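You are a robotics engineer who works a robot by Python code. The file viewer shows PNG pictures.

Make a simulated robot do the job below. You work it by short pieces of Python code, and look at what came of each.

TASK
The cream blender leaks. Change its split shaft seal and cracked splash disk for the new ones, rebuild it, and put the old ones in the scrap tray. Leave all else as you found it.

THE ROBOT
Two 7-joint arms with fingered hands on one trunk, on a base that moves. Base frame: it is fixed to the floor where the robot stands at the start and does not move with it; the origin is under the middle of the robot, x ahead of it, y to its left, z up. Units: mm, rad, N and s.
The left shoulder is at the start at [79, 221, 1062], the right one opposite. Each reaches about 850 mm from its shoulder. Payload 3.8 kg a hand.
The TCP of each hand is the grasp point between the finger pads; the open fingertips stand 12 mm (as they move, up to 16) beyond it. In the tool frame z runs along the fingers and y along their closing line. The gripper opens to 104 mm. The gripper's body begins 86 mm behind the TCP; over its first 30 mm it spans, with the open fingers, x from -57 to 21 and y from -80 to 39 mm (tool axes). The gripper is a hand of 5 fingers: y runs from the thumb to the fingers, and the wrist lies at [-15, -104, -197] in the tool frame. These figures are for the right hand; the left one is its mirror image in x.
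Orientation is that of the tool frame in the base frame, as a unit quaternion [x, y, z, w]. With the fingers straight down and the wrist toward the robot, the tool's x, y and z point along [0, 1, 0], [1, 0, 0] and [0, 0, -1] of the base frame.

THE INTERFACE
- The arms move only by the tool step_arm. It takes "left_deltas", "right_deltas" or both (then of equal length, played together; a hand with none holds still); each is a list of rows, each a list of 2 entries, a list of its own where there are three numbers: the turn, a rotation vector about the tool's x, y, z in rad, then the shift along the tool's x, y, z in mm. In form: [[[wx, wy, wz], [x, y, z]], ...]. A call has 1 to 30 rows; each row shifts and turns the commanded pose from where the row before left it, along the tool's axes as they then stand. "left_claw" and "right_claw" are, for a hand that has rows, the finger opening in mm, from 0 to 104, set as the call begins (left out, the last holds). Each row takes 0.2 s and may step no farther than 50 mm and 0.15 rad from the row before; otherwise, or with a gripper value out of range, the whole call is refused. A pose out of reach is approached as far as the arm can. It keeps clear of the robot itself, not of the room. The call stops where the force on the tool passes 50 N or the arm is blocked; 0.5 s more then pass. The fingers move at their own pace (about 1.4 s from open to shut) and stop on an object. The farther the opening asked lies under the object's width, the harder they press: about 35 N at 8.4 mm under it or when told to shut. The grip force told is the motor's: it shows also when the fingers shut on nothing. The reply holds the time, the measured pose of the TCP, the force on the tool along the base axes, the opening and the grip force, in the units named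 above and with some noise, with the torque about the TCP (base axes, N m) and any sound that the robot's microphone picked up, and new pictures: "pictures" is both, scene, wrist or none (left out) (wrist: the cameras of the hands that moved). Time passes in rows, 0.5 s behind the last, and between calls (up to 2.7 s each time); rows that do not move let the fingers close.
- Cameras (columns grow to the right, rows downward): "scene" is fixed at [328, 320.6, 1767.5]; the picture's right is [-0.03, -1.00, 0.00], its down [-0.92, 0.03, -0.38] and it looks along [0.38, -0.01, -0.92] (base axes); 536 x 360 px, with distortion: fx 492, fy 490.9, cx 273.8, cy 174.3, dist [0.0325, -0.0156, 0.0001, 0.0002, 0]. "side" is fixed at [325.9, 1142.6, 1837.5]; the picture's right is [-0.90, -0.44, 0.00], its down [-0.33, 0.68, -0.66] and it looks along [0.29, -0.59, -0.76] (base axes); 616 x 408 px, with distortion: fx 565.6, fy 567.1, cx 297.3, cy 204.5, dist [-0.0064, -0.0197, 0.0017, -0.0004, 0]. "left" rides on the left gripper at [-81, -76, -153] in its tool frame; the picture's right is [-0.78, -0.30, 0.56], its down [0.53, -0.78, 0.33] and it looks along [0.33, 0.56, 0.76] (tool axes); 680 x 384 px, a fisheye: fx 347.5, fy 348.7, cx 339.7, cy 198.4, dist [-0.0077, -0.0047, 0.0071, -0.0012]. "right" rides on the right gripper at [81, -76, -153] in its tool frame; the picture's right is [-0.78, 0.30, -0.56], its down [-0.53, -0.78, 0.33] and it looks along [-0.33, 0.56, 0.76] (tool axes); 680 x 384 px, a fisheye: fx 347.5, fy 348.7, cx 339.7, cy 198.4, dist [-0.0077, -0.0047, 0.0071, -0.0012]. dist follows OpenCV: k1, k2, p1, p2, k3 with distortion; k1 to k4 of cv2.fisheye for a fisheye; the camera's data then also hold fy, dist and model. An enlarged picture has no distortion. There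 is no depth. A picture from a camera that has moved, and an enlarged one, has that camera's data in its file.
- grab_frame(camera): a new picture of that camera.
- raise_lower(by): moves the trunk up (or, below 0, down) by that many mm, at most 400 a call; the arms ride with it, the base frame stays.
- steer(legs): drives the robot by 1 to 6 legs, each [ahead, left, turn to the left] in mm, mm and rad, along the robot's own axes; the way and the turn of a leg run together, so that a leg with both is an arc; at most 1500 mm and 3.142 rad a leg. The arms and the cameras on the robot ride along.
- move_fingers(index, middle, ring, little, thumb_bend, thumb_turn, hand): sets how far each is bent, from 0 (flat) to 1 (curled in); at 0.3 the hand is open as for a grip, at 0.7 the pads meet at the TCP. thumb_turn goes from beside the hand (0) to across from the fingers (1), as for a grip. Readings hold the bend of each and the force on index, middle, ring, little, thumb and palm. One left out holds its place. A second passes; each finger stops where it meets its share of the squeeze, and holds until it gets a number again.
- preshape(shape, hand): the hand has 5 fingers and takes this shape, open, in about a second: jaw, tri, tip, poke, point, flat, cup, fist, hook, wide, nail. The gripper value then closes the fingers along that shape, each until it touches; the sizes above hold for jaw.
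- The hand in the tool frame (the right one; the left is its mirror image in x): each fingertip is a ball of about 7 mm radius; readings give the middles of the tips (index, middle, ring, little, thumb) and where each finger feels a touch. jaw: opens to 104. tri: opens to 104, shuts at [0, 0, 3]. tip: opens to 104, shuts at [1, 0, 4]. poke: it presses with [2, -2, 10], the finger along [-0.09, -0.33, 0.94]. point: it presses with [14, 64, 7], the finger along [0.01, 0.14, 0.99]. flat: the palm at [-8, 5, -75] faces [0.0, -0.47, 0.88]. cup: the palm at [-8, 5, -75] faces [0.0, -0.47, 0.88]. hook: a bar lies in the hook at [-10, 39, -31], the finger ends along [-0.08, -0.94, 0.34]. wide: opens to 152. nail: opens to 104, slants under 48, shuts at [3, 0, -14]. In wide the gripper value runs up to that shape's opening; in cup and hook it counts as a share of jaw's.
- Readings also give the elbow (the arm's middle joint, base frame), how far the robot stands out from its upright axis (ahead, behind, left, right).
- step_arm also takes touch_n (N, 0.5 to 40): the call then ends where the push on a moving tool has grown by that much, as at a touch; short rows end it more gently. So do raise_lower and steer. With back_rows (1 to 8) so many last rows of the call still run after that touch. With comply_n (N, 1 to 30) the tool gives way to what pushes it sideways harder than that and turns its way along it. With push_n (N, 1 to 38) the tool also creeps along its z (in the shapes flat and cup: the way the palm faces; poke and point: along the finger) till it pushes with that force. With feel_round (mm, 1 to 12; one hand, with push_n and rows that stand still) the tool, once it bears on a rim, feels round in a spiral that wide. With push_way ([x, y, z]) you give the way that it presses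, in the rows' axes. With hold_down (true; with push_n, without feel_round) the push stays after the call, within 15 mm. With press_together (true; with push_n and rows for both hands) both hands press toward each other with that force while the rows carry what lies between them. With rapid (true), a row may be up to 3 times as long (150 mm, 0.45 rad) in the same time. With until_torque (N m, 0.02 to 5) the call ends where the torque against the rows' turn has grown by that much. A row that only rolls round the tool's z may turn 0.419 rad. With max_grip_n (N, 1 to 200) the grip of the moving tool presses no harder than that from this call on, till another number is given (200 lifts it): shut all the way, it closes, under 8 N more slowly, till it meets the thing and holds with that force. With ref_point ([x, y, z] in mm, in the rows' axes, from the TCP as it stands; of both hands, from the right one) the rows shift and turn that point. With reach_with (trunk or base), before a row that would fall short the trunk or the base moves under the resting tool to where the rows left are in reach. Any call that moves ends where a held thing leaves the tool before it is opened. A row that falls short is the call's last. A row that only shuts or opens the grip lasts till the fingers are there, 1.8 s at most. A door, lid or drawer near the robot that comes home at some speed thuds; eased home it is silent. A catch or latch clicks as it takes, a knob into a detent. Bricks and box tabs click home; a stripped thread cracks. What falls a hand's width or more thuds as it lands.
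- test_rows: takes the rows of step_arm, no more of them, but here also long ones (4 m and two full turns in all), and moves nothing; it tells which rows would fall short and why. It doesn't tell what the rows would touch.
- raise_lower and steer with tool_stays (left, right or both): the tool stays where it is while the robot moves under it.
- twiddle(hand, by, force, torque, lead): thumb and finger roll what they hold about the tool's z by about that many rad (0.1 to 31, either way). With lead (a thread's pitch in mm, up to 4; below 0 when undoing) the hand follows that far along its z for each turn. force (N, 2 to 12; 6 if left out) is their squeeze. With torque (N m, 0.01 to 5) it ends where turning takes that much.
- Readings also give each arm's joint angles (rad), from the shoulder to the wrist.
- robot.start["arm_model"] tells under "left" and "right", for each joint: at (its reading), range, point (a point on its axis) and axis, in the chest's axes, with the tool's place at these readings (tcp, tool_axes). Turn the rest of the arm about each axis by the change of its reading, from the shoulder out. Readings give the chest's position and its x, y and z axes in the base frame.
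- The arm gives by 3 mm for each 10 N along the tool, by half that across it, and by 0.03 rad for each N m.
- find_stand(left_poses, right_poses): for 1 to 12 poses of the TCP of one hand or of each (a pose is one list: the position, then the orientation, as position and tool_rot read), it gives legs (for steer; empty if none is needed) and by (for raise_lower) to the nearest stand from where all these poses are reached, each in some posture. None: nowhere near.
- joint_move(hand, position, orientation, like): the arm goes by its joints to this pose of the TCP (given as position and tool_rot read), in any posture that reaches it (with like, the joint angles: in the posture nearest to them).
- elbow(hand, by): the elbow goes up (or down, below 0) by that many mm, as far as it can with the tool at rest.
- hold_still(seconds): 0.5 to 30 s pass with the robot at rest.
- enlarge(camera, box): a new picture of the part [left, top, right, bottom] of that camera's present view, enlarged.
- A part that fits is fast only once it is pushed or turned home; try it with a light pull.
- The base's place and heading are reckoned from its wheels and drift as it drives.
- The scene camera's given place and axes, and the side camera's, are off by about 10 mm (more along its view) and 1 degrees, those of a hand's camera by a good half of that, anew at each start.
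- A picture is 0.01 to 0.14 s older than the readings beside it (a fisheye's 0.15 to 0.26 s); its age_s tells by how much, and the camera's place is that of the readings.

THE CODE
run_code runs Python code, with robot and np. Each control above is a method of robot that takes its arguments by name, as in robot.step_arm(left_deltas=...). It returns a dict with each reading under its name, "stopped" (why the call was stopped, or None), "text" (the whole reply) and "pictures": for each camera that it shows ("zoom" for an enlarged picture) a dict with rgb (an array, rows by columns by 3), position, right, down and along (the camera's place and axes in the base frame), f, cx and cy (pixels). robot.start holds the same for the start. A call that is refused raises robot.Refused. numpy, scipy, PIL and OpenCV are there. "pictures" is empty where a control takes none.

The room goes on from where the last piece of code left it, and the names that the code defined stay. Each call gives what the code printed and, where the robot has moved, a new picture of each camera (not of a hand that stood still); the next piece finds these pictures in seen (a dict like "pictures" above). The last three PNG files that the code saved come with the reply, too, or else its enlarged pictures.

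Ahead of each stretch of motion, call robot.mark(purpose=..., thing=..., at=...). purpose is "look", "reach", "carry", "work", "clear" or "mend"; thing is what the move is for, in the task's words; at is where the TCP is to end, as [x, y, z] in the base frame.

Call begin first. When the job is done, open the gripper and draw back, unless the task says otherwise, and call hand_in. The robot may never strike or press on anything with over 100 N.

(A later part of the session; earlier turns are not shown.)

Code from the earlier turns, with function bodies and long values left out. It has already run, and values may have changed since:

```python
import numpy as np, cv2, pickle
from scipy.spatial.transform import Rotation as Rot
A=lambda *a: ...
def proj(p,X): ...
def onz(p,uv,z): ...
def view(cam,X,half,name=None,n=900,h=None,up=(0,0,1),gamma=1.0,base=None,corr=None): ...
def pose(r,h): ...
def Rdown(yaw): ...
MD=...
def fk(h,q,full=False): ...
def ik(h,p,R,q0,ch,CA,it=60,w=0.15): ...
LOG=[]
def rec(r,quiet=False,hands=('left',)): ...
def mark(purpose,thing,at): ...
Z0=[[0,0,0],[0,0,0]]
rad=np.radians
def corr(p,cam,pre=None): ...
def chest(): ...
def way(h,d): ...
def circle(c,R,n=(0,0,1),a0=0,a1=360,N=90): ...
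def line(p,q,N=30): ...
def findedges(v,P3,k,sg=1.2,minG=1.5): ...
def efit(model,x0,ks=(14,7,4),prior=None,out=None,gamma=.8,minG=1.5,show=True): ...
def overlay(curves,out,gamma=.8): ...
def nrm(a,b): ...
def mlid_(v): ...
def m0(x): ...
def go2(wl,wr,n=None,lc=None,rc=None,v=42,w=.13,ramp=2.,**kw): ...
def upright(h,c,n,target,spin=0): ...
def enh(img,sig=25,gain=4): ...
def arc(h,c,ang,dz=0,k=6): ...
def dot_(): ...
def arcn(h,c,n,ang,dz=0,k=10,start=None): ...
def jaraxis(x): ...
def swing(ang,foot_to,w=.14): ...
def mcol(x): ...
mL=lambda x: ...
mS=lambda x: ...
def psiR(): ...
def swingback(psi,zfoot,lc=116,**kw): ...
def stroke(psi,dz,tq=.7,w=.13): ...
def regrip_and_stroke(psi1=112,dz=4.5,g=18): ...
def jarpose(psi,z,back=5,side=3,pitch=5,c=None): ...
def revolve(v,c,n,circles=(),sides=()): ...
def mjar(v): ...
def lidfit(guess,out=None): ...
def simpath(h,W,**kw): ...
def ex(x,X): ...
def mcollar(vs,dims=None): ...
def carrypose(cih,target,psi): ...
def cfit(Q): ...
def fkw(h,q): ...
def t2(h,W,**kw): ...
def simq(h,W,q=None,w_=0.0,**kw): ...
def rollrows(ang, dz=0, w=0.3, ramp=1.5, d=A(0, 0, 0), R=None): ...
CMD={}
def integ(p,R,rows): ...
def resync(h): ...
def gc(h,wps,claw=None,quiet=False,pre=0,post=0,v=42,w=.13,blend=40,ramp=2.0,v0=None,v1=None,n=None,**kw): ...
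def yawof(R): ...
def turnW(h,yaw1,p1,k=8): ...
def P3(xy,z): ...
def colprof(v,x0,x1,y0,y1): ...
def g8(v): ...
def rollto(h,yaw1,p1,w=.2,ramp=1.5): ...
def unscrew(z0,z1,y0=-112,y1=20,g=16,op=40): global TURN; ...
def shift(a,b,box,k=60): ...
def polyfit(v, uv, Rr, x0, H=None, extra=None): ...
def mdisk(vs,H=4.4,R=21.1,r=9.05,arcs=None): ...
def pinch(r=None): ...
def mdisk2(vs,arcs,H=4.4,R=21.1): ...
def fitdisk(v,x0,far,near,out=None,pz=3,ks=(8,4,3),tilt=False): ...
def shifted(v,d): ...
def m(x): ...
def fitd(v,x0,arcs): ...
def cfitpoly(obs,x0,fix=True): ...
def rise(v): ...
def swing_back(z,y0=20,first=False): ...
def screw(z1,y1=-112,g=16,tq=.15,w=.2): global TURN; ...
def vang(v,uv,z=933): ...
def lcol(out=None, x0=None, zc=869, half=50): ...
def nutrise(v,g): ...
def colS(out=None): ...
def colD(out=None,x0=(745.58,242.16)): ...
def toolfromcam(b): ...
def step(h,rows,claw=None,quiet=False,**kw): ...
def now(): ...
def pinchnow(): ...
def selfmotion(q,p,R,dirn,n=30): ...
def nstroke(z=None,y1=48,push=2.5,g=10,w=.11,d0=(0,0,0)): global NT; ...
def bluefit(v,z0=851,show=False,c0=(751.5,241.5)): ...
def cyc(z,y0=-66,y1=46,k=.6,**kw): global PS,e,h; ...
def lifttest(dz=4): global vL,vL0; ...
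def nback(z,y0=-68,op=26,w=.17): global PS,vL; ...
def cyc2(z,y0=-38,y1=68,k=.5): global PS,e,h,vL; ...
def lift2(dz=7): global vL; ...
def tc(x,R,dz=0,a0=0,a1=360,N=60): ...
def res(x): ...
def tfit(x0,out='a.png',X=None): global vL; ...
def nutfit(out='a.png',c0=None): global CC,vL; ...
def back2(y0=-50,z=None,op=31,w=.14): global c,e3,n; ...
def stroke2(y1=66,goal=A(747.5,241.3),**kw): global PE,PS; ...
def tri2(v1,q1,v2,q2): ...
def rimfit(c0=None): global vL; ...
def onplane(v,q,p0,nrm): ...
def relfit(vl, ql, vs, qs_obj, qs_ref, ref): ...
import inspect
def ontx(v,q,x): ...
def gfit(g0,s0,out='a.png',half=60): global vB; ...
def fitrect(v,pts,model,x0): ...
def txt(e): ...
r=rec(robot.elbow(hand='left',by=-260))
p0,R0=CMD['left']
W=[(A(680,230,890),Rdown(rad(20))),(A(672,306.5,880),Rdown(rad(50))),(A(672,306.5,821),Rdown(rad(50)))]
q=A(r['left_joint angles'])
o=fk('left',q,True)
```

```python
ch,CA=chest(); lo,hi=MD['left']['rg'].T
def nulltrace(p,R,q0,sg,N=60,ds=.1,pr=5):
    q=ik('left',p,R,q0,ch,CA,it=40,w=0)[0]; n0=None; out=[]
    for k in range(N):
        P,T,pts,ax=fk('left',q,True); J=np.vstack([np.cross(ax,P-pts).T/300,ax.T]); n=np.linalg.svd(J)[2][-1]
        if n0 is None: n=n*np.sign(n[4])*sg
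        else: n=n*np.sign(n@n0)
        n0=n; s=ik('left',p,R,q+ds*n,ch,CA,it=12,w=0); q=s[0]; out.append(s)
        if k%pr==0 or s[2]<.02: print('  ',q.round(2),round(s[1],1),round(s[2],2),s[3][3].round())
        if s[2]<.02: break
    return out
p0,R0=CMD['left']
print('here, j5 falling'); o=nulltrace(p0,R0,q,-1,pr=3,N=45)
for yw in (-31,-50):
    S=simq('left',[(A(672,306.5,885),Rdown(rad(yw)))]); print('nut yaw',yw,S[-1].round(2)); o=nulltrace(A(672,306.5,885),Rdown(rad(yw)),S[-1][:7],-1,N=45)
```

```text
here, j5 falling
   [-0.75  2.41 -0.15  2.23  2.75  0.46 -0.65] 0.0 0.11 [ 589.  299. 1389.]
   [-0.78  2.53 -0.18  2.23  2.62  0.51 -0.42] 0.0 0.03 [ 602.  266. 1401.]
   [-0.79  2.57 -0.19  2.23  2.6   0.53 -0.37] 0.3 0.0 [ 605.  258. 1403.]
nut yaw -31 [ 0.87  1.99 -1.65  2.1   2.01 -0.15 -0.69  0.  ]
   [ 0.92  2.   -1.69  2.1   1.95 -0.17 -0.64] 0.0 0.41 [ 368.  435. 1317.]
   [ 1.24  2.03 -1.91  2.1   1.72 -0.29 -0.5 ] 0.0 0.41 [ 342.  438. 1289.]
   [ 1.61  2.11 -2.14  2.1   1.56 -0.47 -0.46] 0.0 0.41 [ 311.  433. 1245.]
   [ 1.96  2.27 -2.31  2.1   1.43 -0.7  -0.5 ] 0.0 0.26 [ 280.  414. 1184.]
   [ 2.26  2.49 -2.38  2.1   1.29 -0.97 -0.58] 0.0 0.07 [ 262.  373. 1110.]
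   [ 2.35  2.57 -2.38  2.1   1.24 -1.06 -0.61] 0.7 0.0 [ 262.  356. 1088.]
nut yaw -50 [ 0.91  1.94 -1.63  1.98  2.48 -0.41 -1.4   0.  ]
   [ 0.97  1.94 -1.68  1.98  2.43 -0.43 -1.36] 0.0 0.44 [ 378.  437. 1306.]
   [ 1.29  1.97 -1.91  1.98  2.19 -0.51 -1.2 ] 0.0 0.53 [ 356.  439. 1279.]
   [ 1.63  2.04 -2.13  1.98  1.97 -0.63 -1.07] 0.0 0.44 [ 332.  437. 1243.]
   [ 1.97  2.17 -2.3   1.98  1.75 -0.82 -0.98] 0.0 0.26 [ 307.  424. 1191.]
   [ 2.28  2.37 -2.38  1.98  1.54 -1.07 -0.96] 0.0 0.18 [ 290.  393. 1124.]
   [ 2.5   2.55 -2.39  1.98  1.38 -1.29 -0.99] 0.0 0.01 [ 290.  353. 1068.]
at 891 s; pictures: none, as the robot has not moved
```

```python
for e in LOG[-27:]: print(e['time_s'],e['left_position'],round(yawof(pose(e,'left')[1])),e['left_joint angles'],e['left_elbow'])
HP=A([[0,0,12],[0,45,12],[0,-45,12],[58,40,-36],[-81,-76,-153],[15,-104,-197],[-25,-68,-60],[0,70,-50]])
def jsim(qa,qb,N=12):
    for u in np.linspace(0,1,N+1):
        P,T,pts,ax=fk('left',qa+(qb-qa)*u,True); P=ch+CA@P; T=CA@T; H=P+HP@T.T
        print('  %.2f'%u,P.round(),'z',T[:,2].round(2),'yaw',round(yawof(T)),'low',H[:,2].min().round(),'xmax',H[:,0].max().round(),'elb',(ch+CA@pts[3]).round())
for zs,ze,yw in ((885,900,45),(940,940,45),(940,940,-30)):
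    qa=ik('left',P3(p0,zs),R0,q,ch,CA,w=0)[0]; s=ik('left',A(672,306.5,ze),Rdown(rad(yw)),A(LOG[235]['left_joint angles']),ch,CA,w=0); print(zs,ze,yw,qa.round(2),s[0].round(2),s[1].round(1)); jsim(qa,s[0])
```

```text
835.6 [729.4, 129.7, 855.5] -44 [-0.18, 1.415, -0.375, 2.087, 0.981, -0.506, 0.199] [455.1, 423.1, 1199.3]
836.5 [729.3, 129.6, 855.2] -44 [-0.18, 1.415, -0.377, 2.087, 0.981, -0.506, 0.197] [455.9, 419.7, 1197.4]
847.7 [710.3, 114.9, 845.6] -54 [-0.134, 1.391, -0.447, 2.082, 1.133, -0.492, -0.101] [455.9, 416.7, 1189.9]
849.4 [708.6, 114.1, 842.7] -54 [-0.134, 1.381, -0.45, 2.075, 1.127, -0.492, -0.106] [454.8, 417.4, 1187.5]
850.7 [704.8, 110.8, 843.1] -54 [-0.145, 1.384, -0.447, 2.094, 1.094, -0.492, -0.072] [457.7, 420.2, 1189.4]
851.8 [703.1, 110.8, 842.7] -54 [-0.152, 1.384, -0.447, 2.101, 1.079, -0.49, -0.056] [454.9, 417.6, 1191.2]
852.6 [702.7, 110.8, 848.1] -54 [-0.155, 1.412, -0.438, 2.114, 1.091, -0.485, -0.044] [456.7, 420.4, 1198.8]
855.0 [629.0, 264.2, 836.5] -101 [0.089, 1.731, -0.899, 1.824, 2.477, -0.796, -2.046] [457.6, 423.8, 1282.1]
856.5 [627.7, 260.8, 823.7] -103 [0.079, 1.679, -0.883, 1.798, 2.414, -0.812, -2.033] [460.9, 425.2, 1268.9]
858.2 [627.6, 261.0, 824.0] -103 [0.079, 1.684, -0.887, 1.798, 2.421, -0.81, -2.04] [462.0, 426.5, 1271.7]
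859.8 [628.7, 261.2, 856.9] -103 [0.11, 1.78, -0.895, 1.869, 2.482, -0.819, -2.04] [458.6, 422.8, 1299.2]
863.3 [728.2, 127.7, 867.8] -31 [-0.831, 2.347, -0.094, 2.182, 2.766, 0.461, -0.705] [593.9, 313.4, 1365.4]
864.2 [724.5, 125.6, 864.4] -31 [-0.834, 2.34, -0.098, 2.192, 2.752, 0.471, -0.71] [592.5, 309.2, 1368.1]
866.0 [723.6, 126.9, 854.4] -31 [-0.888, 2.335, -0.068, 2.166, 2.744, 0.483, -0.71] [599.1, 307.4, 1356.5]
868.8 [723.9, 127.9, 844.5] -31 [-0.934, 2.314, -0.042, 2.14, 2.737, 0.489, -0.724] [597.6, 313.4, 1345.9]
871.5 [723.3, 127.7, 873.1] -31 [-0.791, 2.344, -0.12, 2.21, 2.761, 0.456, -0.716] [586.9, 310.8, 1374.6]
873.7 [633.7, 209.6, 834.1] -43 [-0.351, 1.946, -0.737, 2.21, 2.066, 0.274, -0.71] [496.0, 408.2, 1332.9]
875.9 [634.3, 209.2, 819.9] -43 [-0.419, 1.895, -0.679, 2.175, 2.119, 0.279, -0.78] [493.0, 409.7, 1314.0]
877.5 [634.5, 209.4, 820.0] -43 [-0.414, 1.897, -0.684, 2.173, 2.112, 0.278, -0.773] [494.3, 409.8, 1317.2]
879.0 [636.3, 210.3, 849.4] -43 [-0.307, 2.005, -0.764, 2.25, 2.063, 0.281, -0.665] [494.7, 399.1, 1351.2]
881.3 [723.9, 126.4, 871.3] -31 [-0.796, 2.367, -0.119, 2.211, 2.777, 0.466, -0.705] [591.3, 305.6, 1375.4]
882.3 [728.4, 126.8, 869.7] -31 [-0.806, 2.367, -0.108, 2.199, 2.775, 0.461, -0.702] [590.0, 304.3, 1374.6]
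884.3 [726.7, 126.7, 859.1] -31 [-0.86, 2.356, -0.084, 2.175, 2.765, 0.478, -0.702] [598.3, 305.3, 1365.1]
886.9 [725.0, 126.8, 846.4] -31 [-0.925, 2.325, -0.044, 2.147, 2.768, 0.49, -0.738] [600.8, 309.1, 1348.6]
889.0 [725.2, 126.8, 846.3] -31 [-0.925, 2.325, -0.044, 2.147, 2.766, 0.49, -0.738] [600.8, 309.1, 1348.6]
890.4 [724.3, 127.2, 884.8] -31 [-0.731, 2.37, -0.145, 2.238, 2.801, 0.44, -0.723] [583.6, 306.9, 1388.7]
890.9 [724.5, 127.0, 884.8] -31 [-0.731, 2.37, -0.145, 2.238, 2.801, 0.44, -0.723] [583.6, 306.9, 1388.7]
885 900 45 [-0.74  2.37 -0.14  2.23  2.8   0.45 -0.72] [-0.72  0.6   0.47  2.38  0.16 -1.46  1.18] 0.0
  0.00 [725. 127. 885.] z [-0.  0. -1.] yaw -31 low 873.0 xmax 789.0 elb [ 585.  308. 1385.]
  0.08 [692.  82. 890.] z [-0.12 -0.18 -0.98] yaw -35 low 878.0 xmax 761.0 elb [ 569.  340. 1363.]
  0.17 [663.  50. 901.] z [-0.22 -0.29 -0.93] yaw -38 low 889.0 xmax 736.0 elb [ 551.  367. 1339.]
  0.25 [639.  33. 912.] z [-0.3  -0.35 -0.89] yaw -42 low 900.0 xmax 714.0 elb [ 529.  390. 1312.]
  0.33 [624.  27. 918.] z [-0.35 -0.36 -0.86] yaw -44 low 907.0 xmax 700.0 elb [ 505.  408. 1284.]
  0.42 [618.  31. 918.] z [-0.37 -0.35 -0.86] yaw -44 low 906.0 xmax 694.0 elb [ 478.  421. 1255.]
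  0.50 [623.  44. 914.] z [-0.36 -0.31 -0.88] yaw -41 low 900.0 xmax 698.0 elb [ 450.  428. 1226.]
  0.58 [636.  66. 907.] z [-0.32 -0.27 -0.91] yaw -35 low 890.0 xmax 709.0 elb [ 421.  430. 1196.]
  0.67 [655.  96. 899.] z [-0.26 -0.23 -0.94] yaw -25 low 881.0 xmax 731.0 elb [ 391.  425. 1168.]
  0.75 [674. 137. 894.] z [-0.2  -0.19 -0.96] yaw -11 low 876.0 xmax 751.0 elb [ 361.  415. 1141.]
  0.83 [687. 187. 893.] z [-0.12 -0.14 -0.98] yaw 6 low 875.0 xmax 762.0 elb [ 332.  399. 1116.]
  0.92 [688. 245. 895.] z [-0.06 -0.08 -1.  ] yaw 25 low 879.0 xmax 754.0 elb [ 304.  378. 1094.]
  1.00 [672. 307. 900.] z [ 0.  0. -1.] yaw 45 low 888.0 xmax 722.0 elb [ 278.  353. 1074.]
940 940 45 [-0.49  2.44 -0.25  2.33  2.85  0.34 -0.7 ] [-0.7   0.62  0.56  2.46  0.24 -1.56  1.14] 0.0
  0.00 [725. 127. 940.] z [-0.  0. -1.] yaw -31 low 928.0 xmax 789.0 elb [ 552.  302. 1434.]
  0.08 [685.  73. 939.] z [-0.14 -0.17 -0.98] yaw -37 low 927.0 xmax 756.0 elb [ 547.  334. 1406.]
  0.17 [649.  36. 946.] z [-0.26 -0.27 -0.93] yaw -43 low 935.0 xmax 724.0 elb [ 538.  362. 1374.]
  0.25 [622.  15. 955.] z [-0.35 -0.31 -0.88] yaw -48 low 944.0 xmax 699.0 elb [ 524.  385. 1341.]
  0.33 [605.   8. 960.] z [-0.4  -0.31 -0.86] yaw -51 low 949.0 xmax 683.0 elb [ 507.  404. 1307.]
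  0.42 [601.  10. 960.] z [-0.41 -0.29 -0.87] yaw -51 low 949.0 xmax 680.0 elb [ 486.  418. 1272.]
  0.50 [610.  22. 956.] z [-0.38 -0.26 -0.89] yaw -48 low 943.0 xmax 688.0 elb [ 462.  426. 1237.]
  0.58 [629.  42. 950.] z [-0.32 -0.23 -0.92] yaw -41 low 934.0 xmax 704.0 elb [ 436.  428. 1204.]
  0.67 [653.  73. 944.] z [-0.26 -0.2  -0.95] yaw -30 low 927.0 xmax 726.0 elb [ 407.  425. 1172.]
  0.75 [677. 116. 940.] z [-0.18 -0.16 -0.97] yaw -15 low 922.0 xmax 753.0 elb [ 377.  416. 1143.]
  0.83 [693. 172. 937.] z [-0.11 -0.12 -0.99] yaw 3 low 920.0 xmax 768.0 elb [ 346.  401. 1117.]
  0.92 [693. 237. 938.] z [-0.05 -0.07 -1.  ] yaw 23 low 923.0 xmax 760.0 elb [ 315.  382. 1094.]
  1.00 [672. 307. 940.] z [ 0.  0. -1.] yaw 45 low 928.0 xmax 722.0 elb [ 285.  357. 1075.]
940 940 -30 [-0.49  2.44 -0.25  2.33  2.85  0.34 -0.7 ] [-1.15  0.79  0.99  2.2   1.44 -0.88 -0.44] 0.0
  0.00 [725. 127. 940.] z [-0.  0. -1.] yaw -31 low 928.0 xmax 789.0 elb [ 552.  302. 1434.]
  0.08 [703.  76. 936.] z [-0.07 -0.13 -0.99] yaw -37 low 923.0 xmax 772.0 elb [ 553.  329. 1404.]
  0.17 [686.  37. 942.] z [-0.12 -0.24 -0.96] yaw -43 low 927.0 xmax 759.0 elb [ 549.  353. 1373.]
  0.25 [676.  10. 953.] z [-0.15 -0.33 -0.93] yaw -47 low 935.0 xmax 750.0 elb [ 540.  375. 1342.]
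  0.33 [672.  -4. 966.] z [-0.16 -0.39 -0.91] yaw -50 low 945.0 xmax 747.0 elb [ 524.  393. 1311.]
  0.42 [674.  -6. 977.] z [-0.15 -0.43 -0.89] yaw -52 low 954.0 xmax 749.0 elb [ 504.  409. 1282.]
  0.50 [681.   4. 984.] z [-0.12 -0.45 -0.89] yaw -53 low 959.0 xmax 756.0 elb [ 479.  421. 1255.]
  0.58 [692.  27. 986.] z [-0.08 -0.44 -0.89] yaw -53 low 961.0 xmax 765.0 elb [ 449.  429. 1231.]
  0.67 [702.  61. 982.] z [-0.03 -0.41 -0.91] yaw -51 low 957.0 xmax 773.0 elb [ 416.  433. 1211.]
  0.75 [709. 107. 974.] z [ 0.02 -0.34 -0.94] yaw -48 low 951.0 xmax 779.0 elb [ 379.  433. 1196.]
  0.83 [710. 165. 963.] z [ 0.05 -0.25 -0.97] yaw -44 low 942.0 xmax 777.0 elb [ 341.  429. 1184.]
  0.92 [698. 232. 950.] z [ 0.04 -0.13 -0.99] yaw -38 low 933.0 xmax 764.0 elb [ 303.  420. 1178.]
  1.00 [672. 307. 940.] z [ 0.  0. -1.] yaw -30 low 928.0 xmax 736.0 elb [ 264.  406. 1176.]
at 891 s; pictures: none, as the robot has not moved
```

```python
def track(q,Ws,n=12):
    out=[]
    for (pa,ya),(pb,yb) in zip(Ws[:-1],Ws[1:]):
        for u in np.linspace(0,1,n+1)[1:]:
            s=ik('left',A(pa)+(A(pb)-A(pa))*u,Rdown(rad(ya+(yb-ya)*u)),q,ch,CA,it=14,w=0); q=s[0]
        print('  ',pb,yb,q.round(2),round(s[1],1),round(s[2],2),s[3][3].round())
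    return q
q1=ik('left',A(672,306.5,920),Rdown(rad(50)),A(LOG[235]['left_joint angles']),ch,CA,w=0)[0]; print(q1.round(2))
P=(727,128,862)
track(q1,[((672,306.5,920),50),((672,306.5,821),50),((672,306.5,885),50),((727,128,885),50),(P,50),(P,20),(P,-20),(P,-60),(P,-100),(P,-130),(P,-60),(P,20),(P,50),(P,60)])
```

```text
[-0.66  0.59  0.48  2.42  0.15 -1.59  1.21]
   (672, 306.5, 821) 50 [-0.65  0.55  0.28  2.18 -0.03 -1.34  1.31] 0.0 0.33 [ 281.  334. 1054.]
   (672, 306.5, 885) 50 [-0.67  0.58  0.4   2.34  0.08 -1.49  1.25] 0.0 0.17 [ 283.  344. 1062.]
   (727, 128, 885) 50 [-0.04  0.48 -0.29  2.18 -0.22 -1.89  1.41] 0.0 0.12 [411. 269. 996.]
   (727, 128, 862) 50 [-0.06  0.47 -0.3   2.13 -0.24 -1.82  1.44] 0.0 0.18 [404. 269. 995.]
   (727, 128, 862) 20 [-0.22  0.72 -0.23  2.24  0.01 -1.45  1.16] 0.0 0.27 [ 388.  336. 1036.]
   (727, 128, 862) -20 [-0.4   1.11 -0.09  2.22  0.5  -0.88  0.68] 0.0 0.3 [ 407.  406. 1127.]
   (727, 128, 862) -60 [-0.16  1.37 -0.33  2.02  1.43 -0.59 -0.45] 0.0 0.5 [ 456.  420. 1190.]
   (727, 128, 862) -100 [ 0.18  1.12 -0.43  1.75  1.71 -1.18 -1.33] 0.0 0.76 [ 480.  387. 1128.]
   (727, 128, 862) -130 [ 0.43  0.97 -0.58  1.58  1.66 -1.58 -1.74] 0.0 0.43 [ 517.  351. 1106.]
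   (727, 128, 862) -60 [-0.15  1.38 -0.34  2.02  1.43 -0.58 -0.45] 0.0 0.5 [ 457.  420. 1191.]
   (727, 128, 862) 20 [-0.19  0.8  -0.28  2.24  0.05 -1.45  1.24] 0.0 0.27 [ 403.  350. 1051.]
   (727, 128, 862) 50 [-0.03  0.55 -0.35  2.13 -0.17 -1.84  1.52] 0.0 0.17 [ 416.  285. 1005.]
   (727, 128, 862) 60 [ 0.01  0.47 -0.35  2.08 -0.22 -1.94  1.6 ] 0.0 0.06 [423. 263. 995.]
at 891 s; pictures: none, as the robot has not moved
```

```python
R=Rdown(rad(50)); qq=Rot.from_matrix(R).as_quat()
s=ik('left',A(672,306.5,915),R,A(LOG[235]['left_joint angles']),ch,CA,w=0); 
try:
    r=rec(robot.joint_move(hand='left',position=[672.,306.5,915.],orientation=[float(x) for x in qq],like=[float(x) for x in s[0]]))
    print(r['left_joint angles'],r['left_elbow'],r['stopped'],[l for l in r['text'].split('\n') if not l.startswith(('left_','right_'))])
    resync('left')
except robot.Refused as e: print('refused',e)
```

```text
L t895 p [672.5 306.7 915.2] yaw 50.0 z [0.005, -0.004, -1.0] F [0.4, 0.2, -0.2] T [0.01, -0.02, -0.04] w 64.9 g 0.2 ff [0.1, 0.0, 0.1, 0.0, 0.0, 0.1]
[-0.665, 0.595, 0.476, 2.41, 0.152, -1.573, 1.22] [289.0, 348.0, 1064.4] None ['time_s: 894.7', 'trunk travel left (down, up): [-331.0, 125.0]', 'robot x, y, heading: [295.0, -58.5, -0.24]', 'stands out: [602.0, 351.0, 502.0, 473.0]', 'chest position: [281.0, -58.8, 1260.3]', 'chest axes: [[0.9695, -0.2412, -0.0434], [0.2415, 0.9704, -0.0001], [0.0422, -0.0104, 0.9991]]']
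at 895 s; pictures: scene, left, side
```

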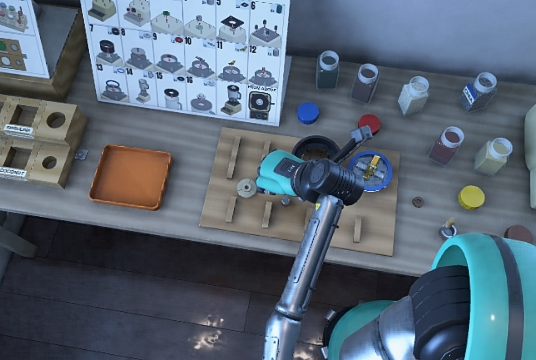

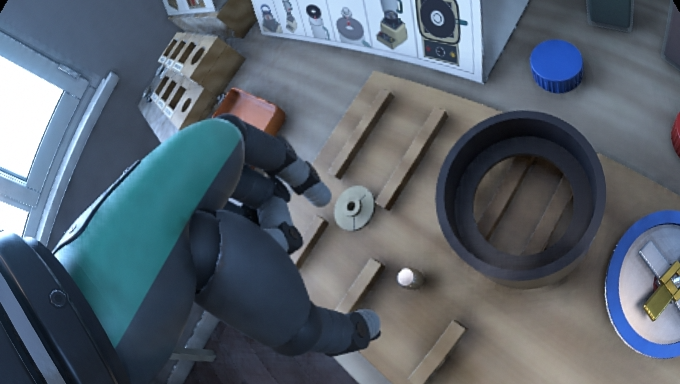

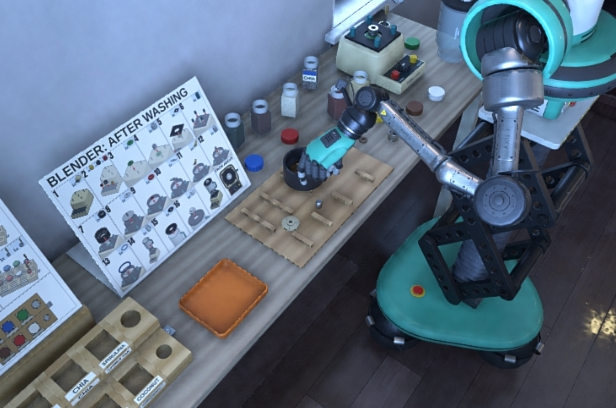

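```python
R=Rdown(rad(50))
r=gc('left',[(A(672,306.5,834),R)],claw=30,v=20,post=1)
print(r['left_fingertips'],pinchnow())
vB=view('left',A(672,306.5,824),35,n=1000,gamma=.7,name='a.png',corr=corr)
vS=view('side',A(670,307,824),40,n=900,corr=corr,name='b.png',gamma=.7)
vC=view('scene',A(670,307,824),40,n=900,corr=corr,name='c.png',gamma=.8)
```

```text
L t896 p [672.2 307.2 832.2] yaw 50.0 z [-0.007, 0.005, -1.0] F [0.2, 0.1, -0.6] T [0.02, -0.06, -0.04] w 29.3 g 0.1 ff [0.1, 0.0, 0.0, 0.0, 0.0, 0.1]
[[0.4, 21.9, 3.4], [8.7, -3.8, -46.5], [25.0, -6.9, -55.8], [35.5, -8.3, -61.7], [0.4, -22.7, 2.7]] [672.55 306.72 828.36]
at 896 s; pictures: scene, left, side, a.png, b.png, c.png
```

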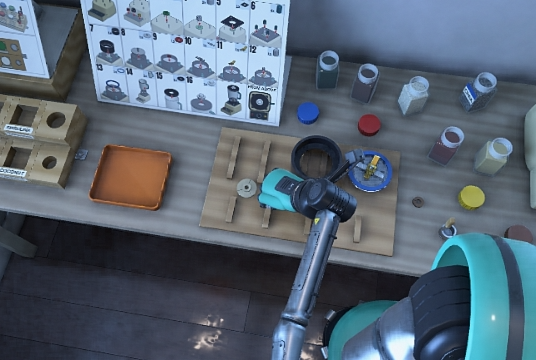

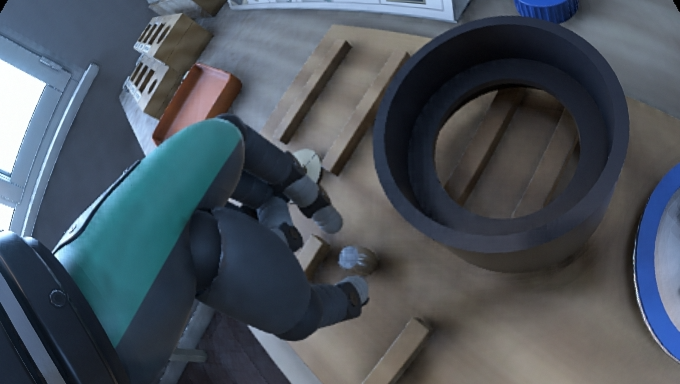

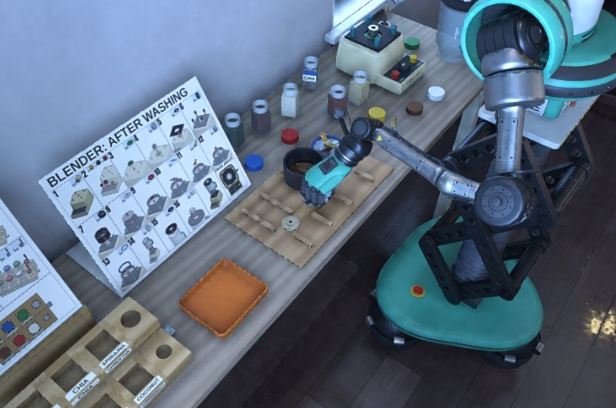

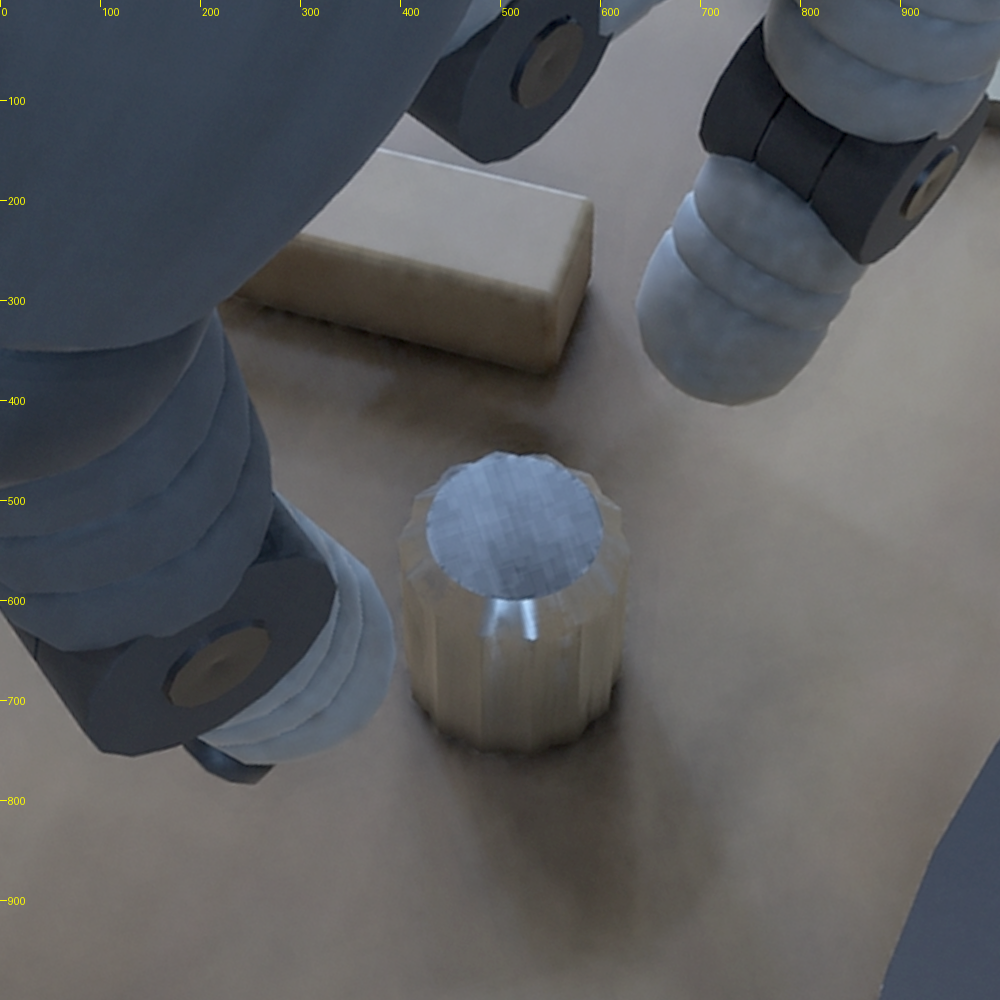

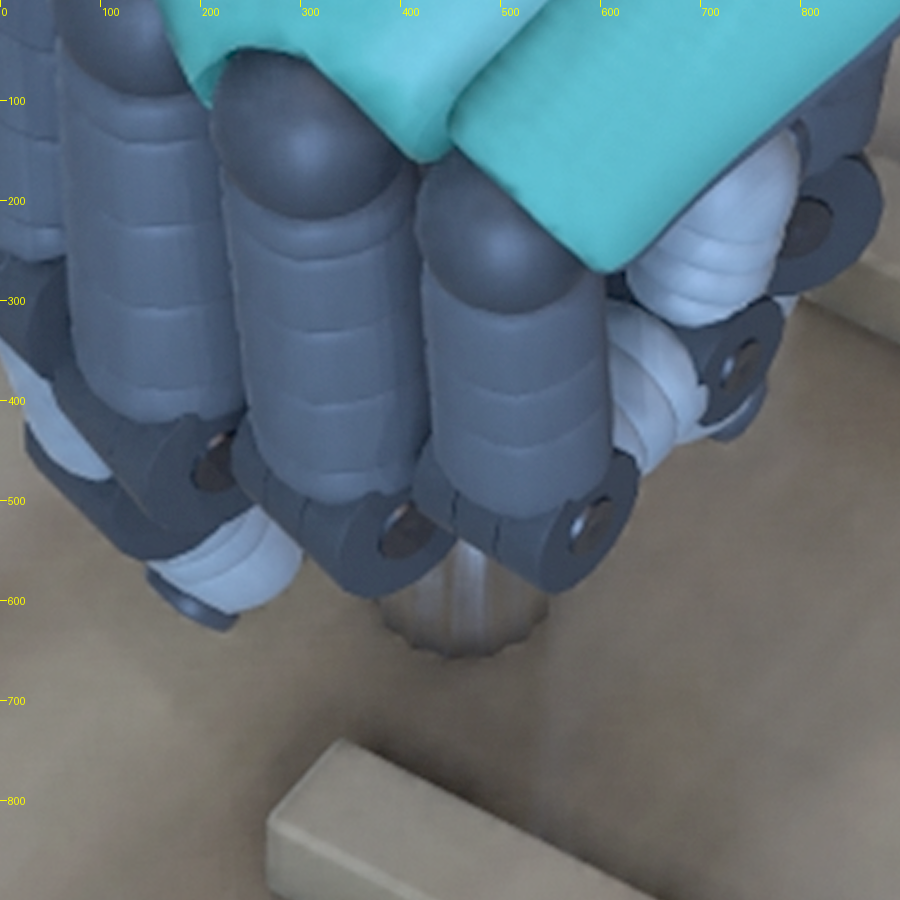

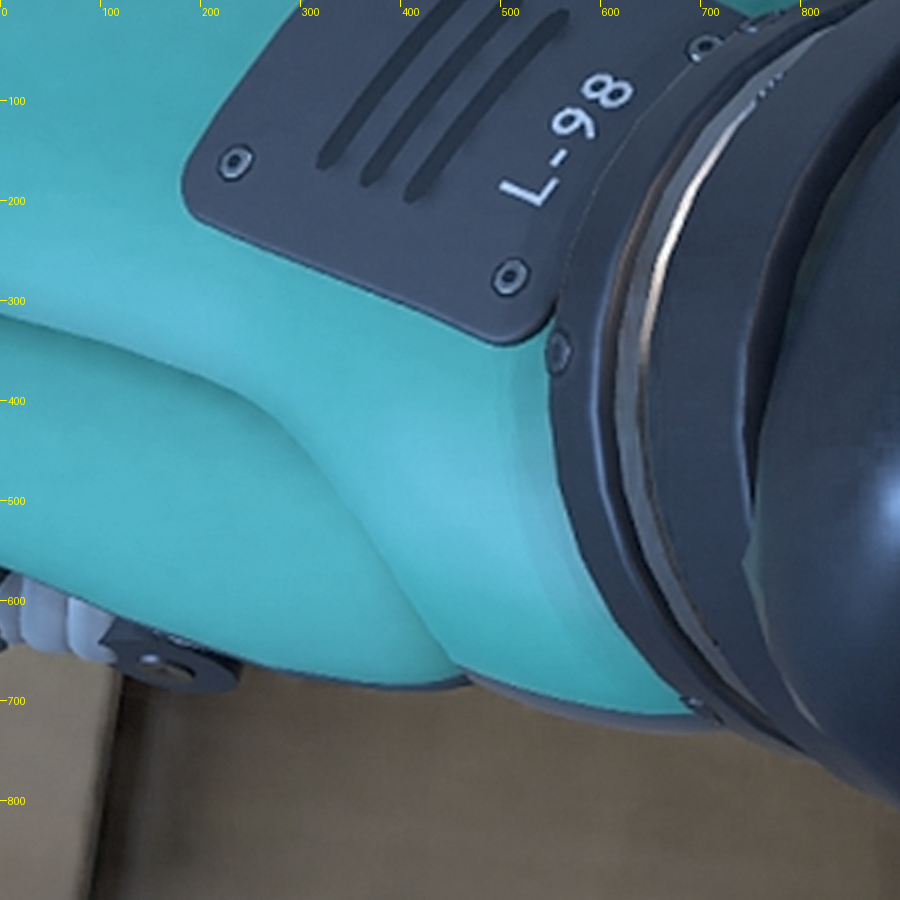

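```python
p,Rn=now(); pn=pinchnow(); T=p+A(r['left_fingertips'])@Rn.T
for z in (825.3,826.3,827.3):
    X=onz(vB,A([[515,527.]]),z)[0]; print(X,Rn.T@(X-pn), proj(vS,X-A(0,0,18.8))-proj(vS,T[0]))
print(A(463,594)-A(226,534),p,CMD['left'][0])
```

```text
[673.41 303.38 825.3 ] [-2.83 -2.    3.04] [230.37  45.48]
[673.48 302.69 826.3 ] [-3.32 -2.49  2.03] [232.66  32.56]
[673.55 301.99 827.3 ] [-3.81 -2.98  1.03] [234.94  19.64]
[237.  60.] [673.13 306.75 831.4 ] [672.  306.5 834. ]
at 896 s; pictures: none, as the robot has not moved
```

```python
r=step('left',[[[0,0,0],[-1.5,-1.3,2.5]],[[0,0,0],[-1,-.8,3]],[[0,0,0],[0,0,3]],[[0,0,0],[0,0,1.5]],Z0],claw=24,touch_n=2)
p,Rn=now(); pn=pinchnow(); T=p+A(r['left_fingertips'])@Rn.T; print(p,pn)
vB=view('left',A(673,303.5,822),30,n=1000,gamma=.7,name='a.png',corr=corr)
vS=view('side',A(670,307,818),35,n=900,corr=corr,name='b.png',gamma=.7)
```

```text
L t898 p [670.3 303.2 822.3] yaw 50.0 z [-0.007, 0.005, -1.0] F [0.4, 0.1, 0.0] T [-0.01, 0.01, -0.01] w 23.6 g 0.0 ff [0.0, 0.0, 0.0, 0.0, 0.0, 0.0]
[670.99 303.55 823.27] [671.34 303.46 819.62]
at 898 s; pictures: scene, left, side, a.png, b.png
```

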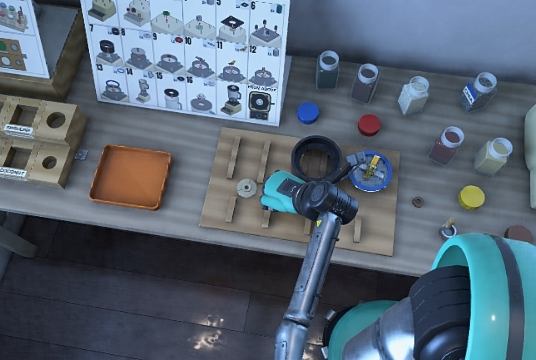

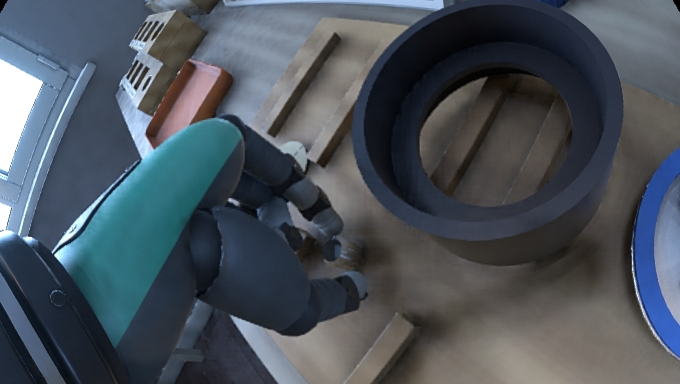

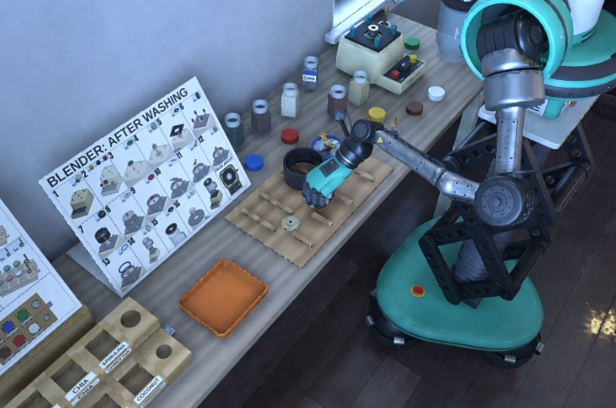

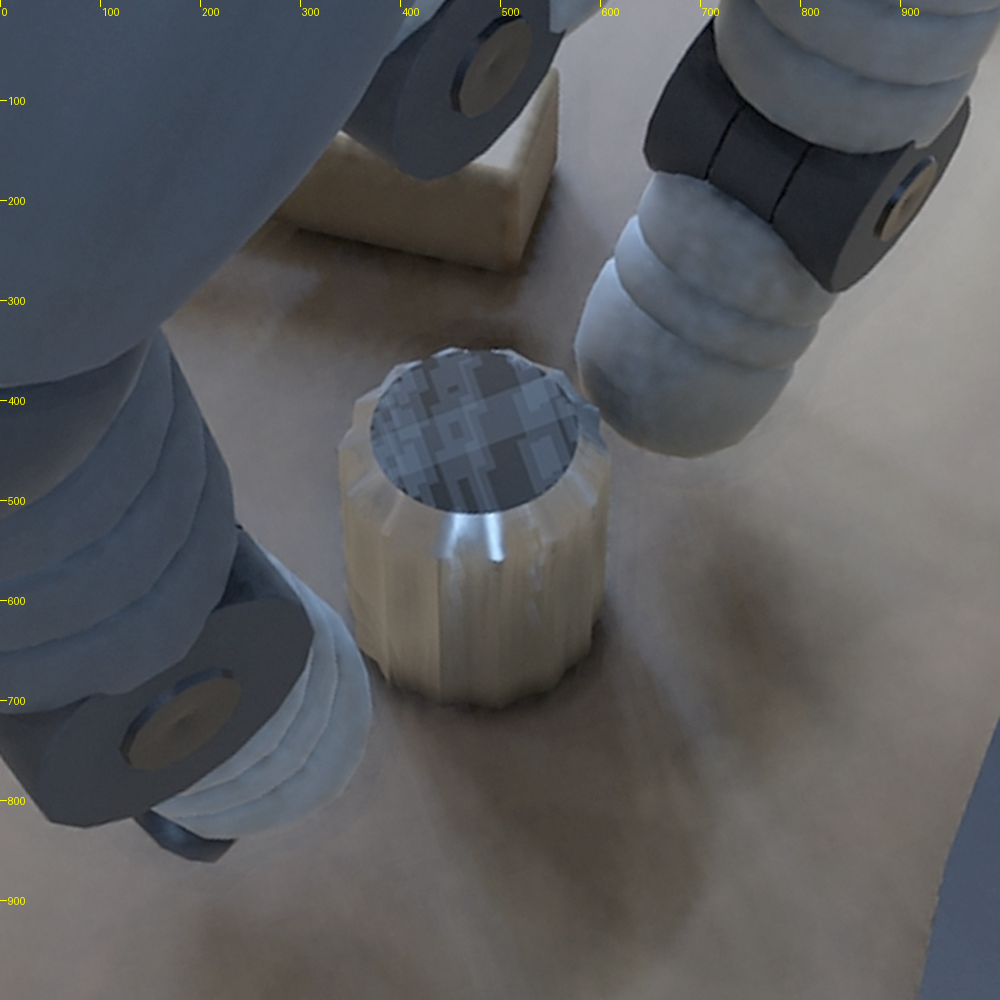

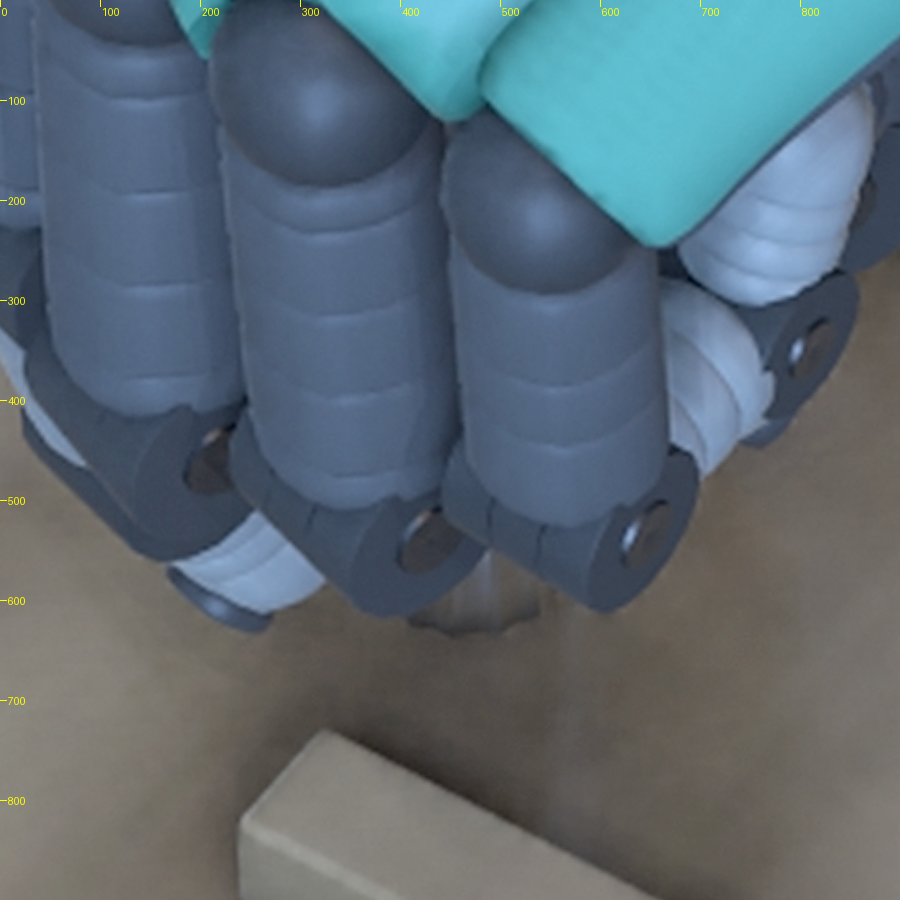

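```python
for z in (824.3,825.3,826.3,827.3):
    X=onz(vB,A([[474,431.]]),z)[0]; print(X,Rn.T@(X-pn), proj(vS,X-A(0,0,18.8))-proj(vS,T[0]), np.linalg.norm(np.diff(onz(vB,A([[370,431.],[579,431]]),z),axis=0))/2)
print(A(465,559)-A(265,523),r['left_fingertips'])
```

```text
[671.2  306.78 824.3 ] [ 2.27  2.46 -4.66] [209.28  56.82] 6.27660882630628
[671.27 306.01 825.3 ] [ 1.73  1.92 -5.67] [212.25  41.26] 6.233410837284587
[671.34 305.23 826.3 ] [ 1.18  1.37 -6.67] [215.21  25.69] 6.1902128482628935
[671.42 304.45 827.3 ] [ 0.64  0.82 -7.68] [218.18  10.12] 6.147014859241259
[200.  36.] [[-0.2, 19.8, 4.2], [8.7, -3.8, -46.5], [25.1, -6.9, -54.3], [35.5, -8.3, -61.7], [-0.5, -19.5, 3.1]]
at 898 s; pictures: none, as the robot has not moved
```

```python
r=step('left',[[[0,0,0],[1.2,.9,.5]],Z0,Z0,Z0],claw=0,max_grip_n=8)
print(r.get('left_touch'),r['left_fingertips'])
if 7<r['left_gripper_width']<18:
    mark('carry','blade nut',[727,128,863])
    r=step('left',[[[0,0,0],[0,0,-d]] for d in (3,8,12,10,5)]+[Z0])
    print(r.get('left_touch'),r['left_fingertips'])
p,Rn=now(); pn=pinchnow()
vB=view('left',pn,26,n=1000,gamma=.7,name='a.png',corr=corr)
vC=view('scene',A(726,129,840),52,n=900,corr=corr,name='c.png',gamma=.8)
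```

```text
L t899 p [672.  304.1 823.4] yaw 50.0 z [-0.007, 0.005, -1.0] F [0.5, 0.5, 0.0] T [0.01, -0.05, 0.02] w 14.1 g 8.2 ff [6.2, 0.0, 0.0, 0.0, 6.2, 0.0]
[[-0.1, 8.4, 3.1], None, None, None, [0.2, -6.6, 1.1]] [[-1.3, 14.4, 4.1], [8.7, -4.3, -51.6], [24.8, -6.7, -60.2], [35.7, -8.0, -65.9], [-0.4, -12.4, 2.1]]
L t900 p [672.2 304.6 860.3] yaw 50.0 z [-0.004, 0.006, -1.0] F [1.1, -1.0, 0.0] T [-0.01, 0.0, -0.03] w 13.3 g 8.2 ff [6.1, 0.0, 0.1, 0.1, 6.1, 0.0]
[[0.2, 9.0, 3.1], None, None, None, [0.6, -6.5, 2.2]] [[0.8, 13.9, 4.6], [7.5, -1.9, -59.2], [25.1, -5.6, -65.2], [37.5, -5.9, -69.6], [-0.4, -12.4, 2.1]]
at 901 s; pictures: scene, left, side, a.png, c.png
```

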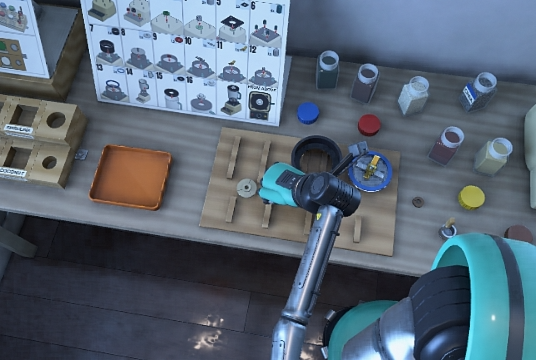

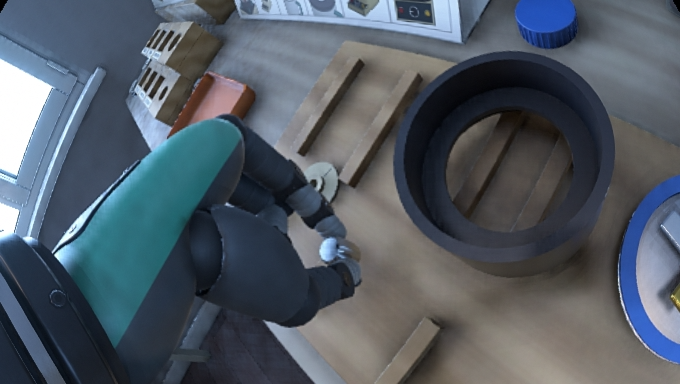

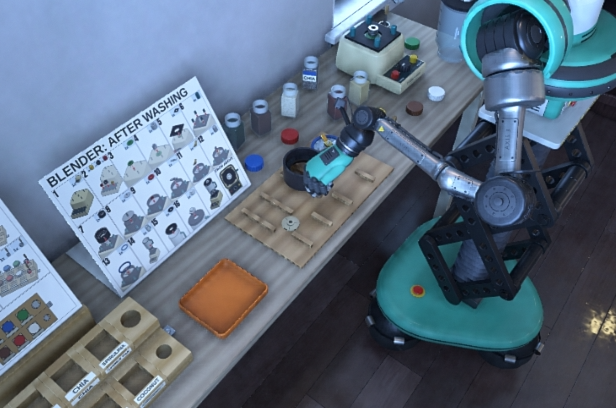

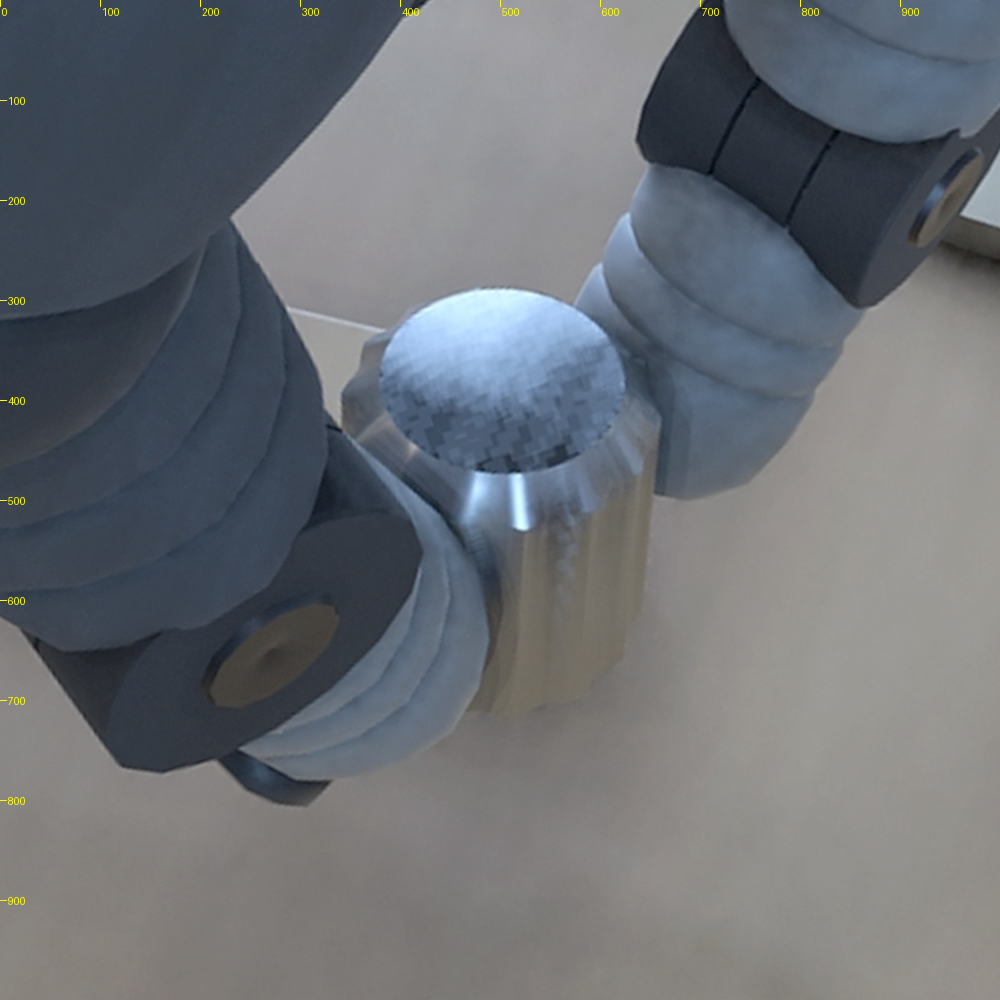

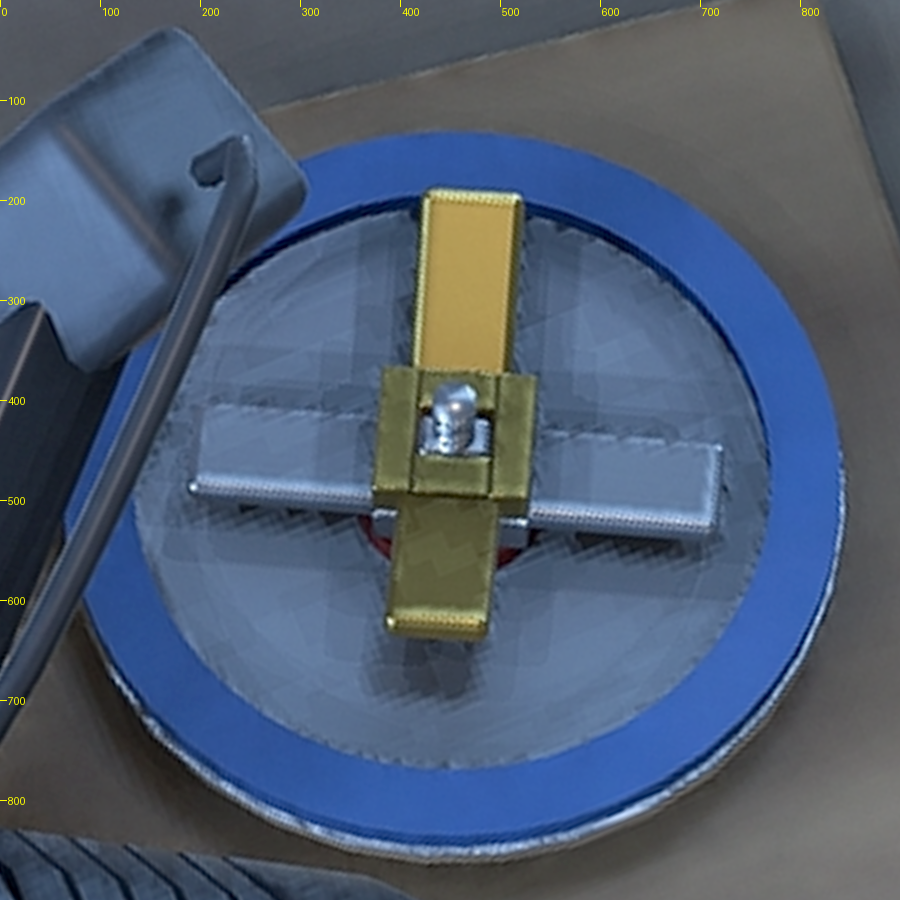

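```python
def nutpose(v,top,w,h_,bot,p,Rn):
    # top: centre of the top ellipse; bot: lowest point of the bottom edge
    out=[]
    for dz in (-2.5,-3.5,-4.5):
        X=onz(v,A([top],float),p[2]-dz)[0]; q=proj(v,circle(X,6.2,N=90)); qb=proj(v,circle(X-A(0,0,18.8),7.6,N=90))
        print((Rn.T@(X-p)).round(2),'ell',np.ptp(q,axis=0).round(),(w,h_),'bot',qb[qb[:,1].argmax()].round(),bot)
nutpose(vB,(503,381),245,185,(510,715),p,Rn)
R=Rdown(rad(50))
W=[(A(672,295,890),R),(A(683,190,890),R),(A(720,135,886),R),(A(728.3,127.8,876),R)]
print(t2('left',W))
r=gc('left',W,v=21,blend=18,post=1)
p,Rn=now(); pn=pinchnow(); print(p,pn,r.get('left_touch'),r['left_joint angles'])
vB=view('left',A(728,128,855),42,n=1100,gamma=.7,name='a.png',corr=corr)
vS=view('side',A(726,129,855),45,n=900,corr=corr,name='b.png',gamma=.7)
vC=view('scene',A(726,129,855),45,n=900,corr=corr,name='c.png',gamma=.8)
```

```text
Traceback (most recent call last):
  File "code324", line 8, in <module>
    nutpose(vB,(503,381),245,185,(510,715),p,Rn)
    ~~~~~~~^^^^^^^^^^^^^^^^^^^^^^^^^^^^^^^^^^^^^
  File "code324", line 6, in nutpose
    X=onz(v,A([top],float),p[2]-dz)[0]; q=proj(v,circle(X,6.2,N=90)); qb=proj(v,circle(X-A(0,0,18.8),7.6,N=90))
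            ~^^^^^^^^^^^^^
ValueError: setting an array element with a sequence. The requested array has an inhomogeneous shape after 1 dimensions. The detected shape was (2,) + inhomogeneous part.
at 901 s; pictures: none, as the robot has not moved
```

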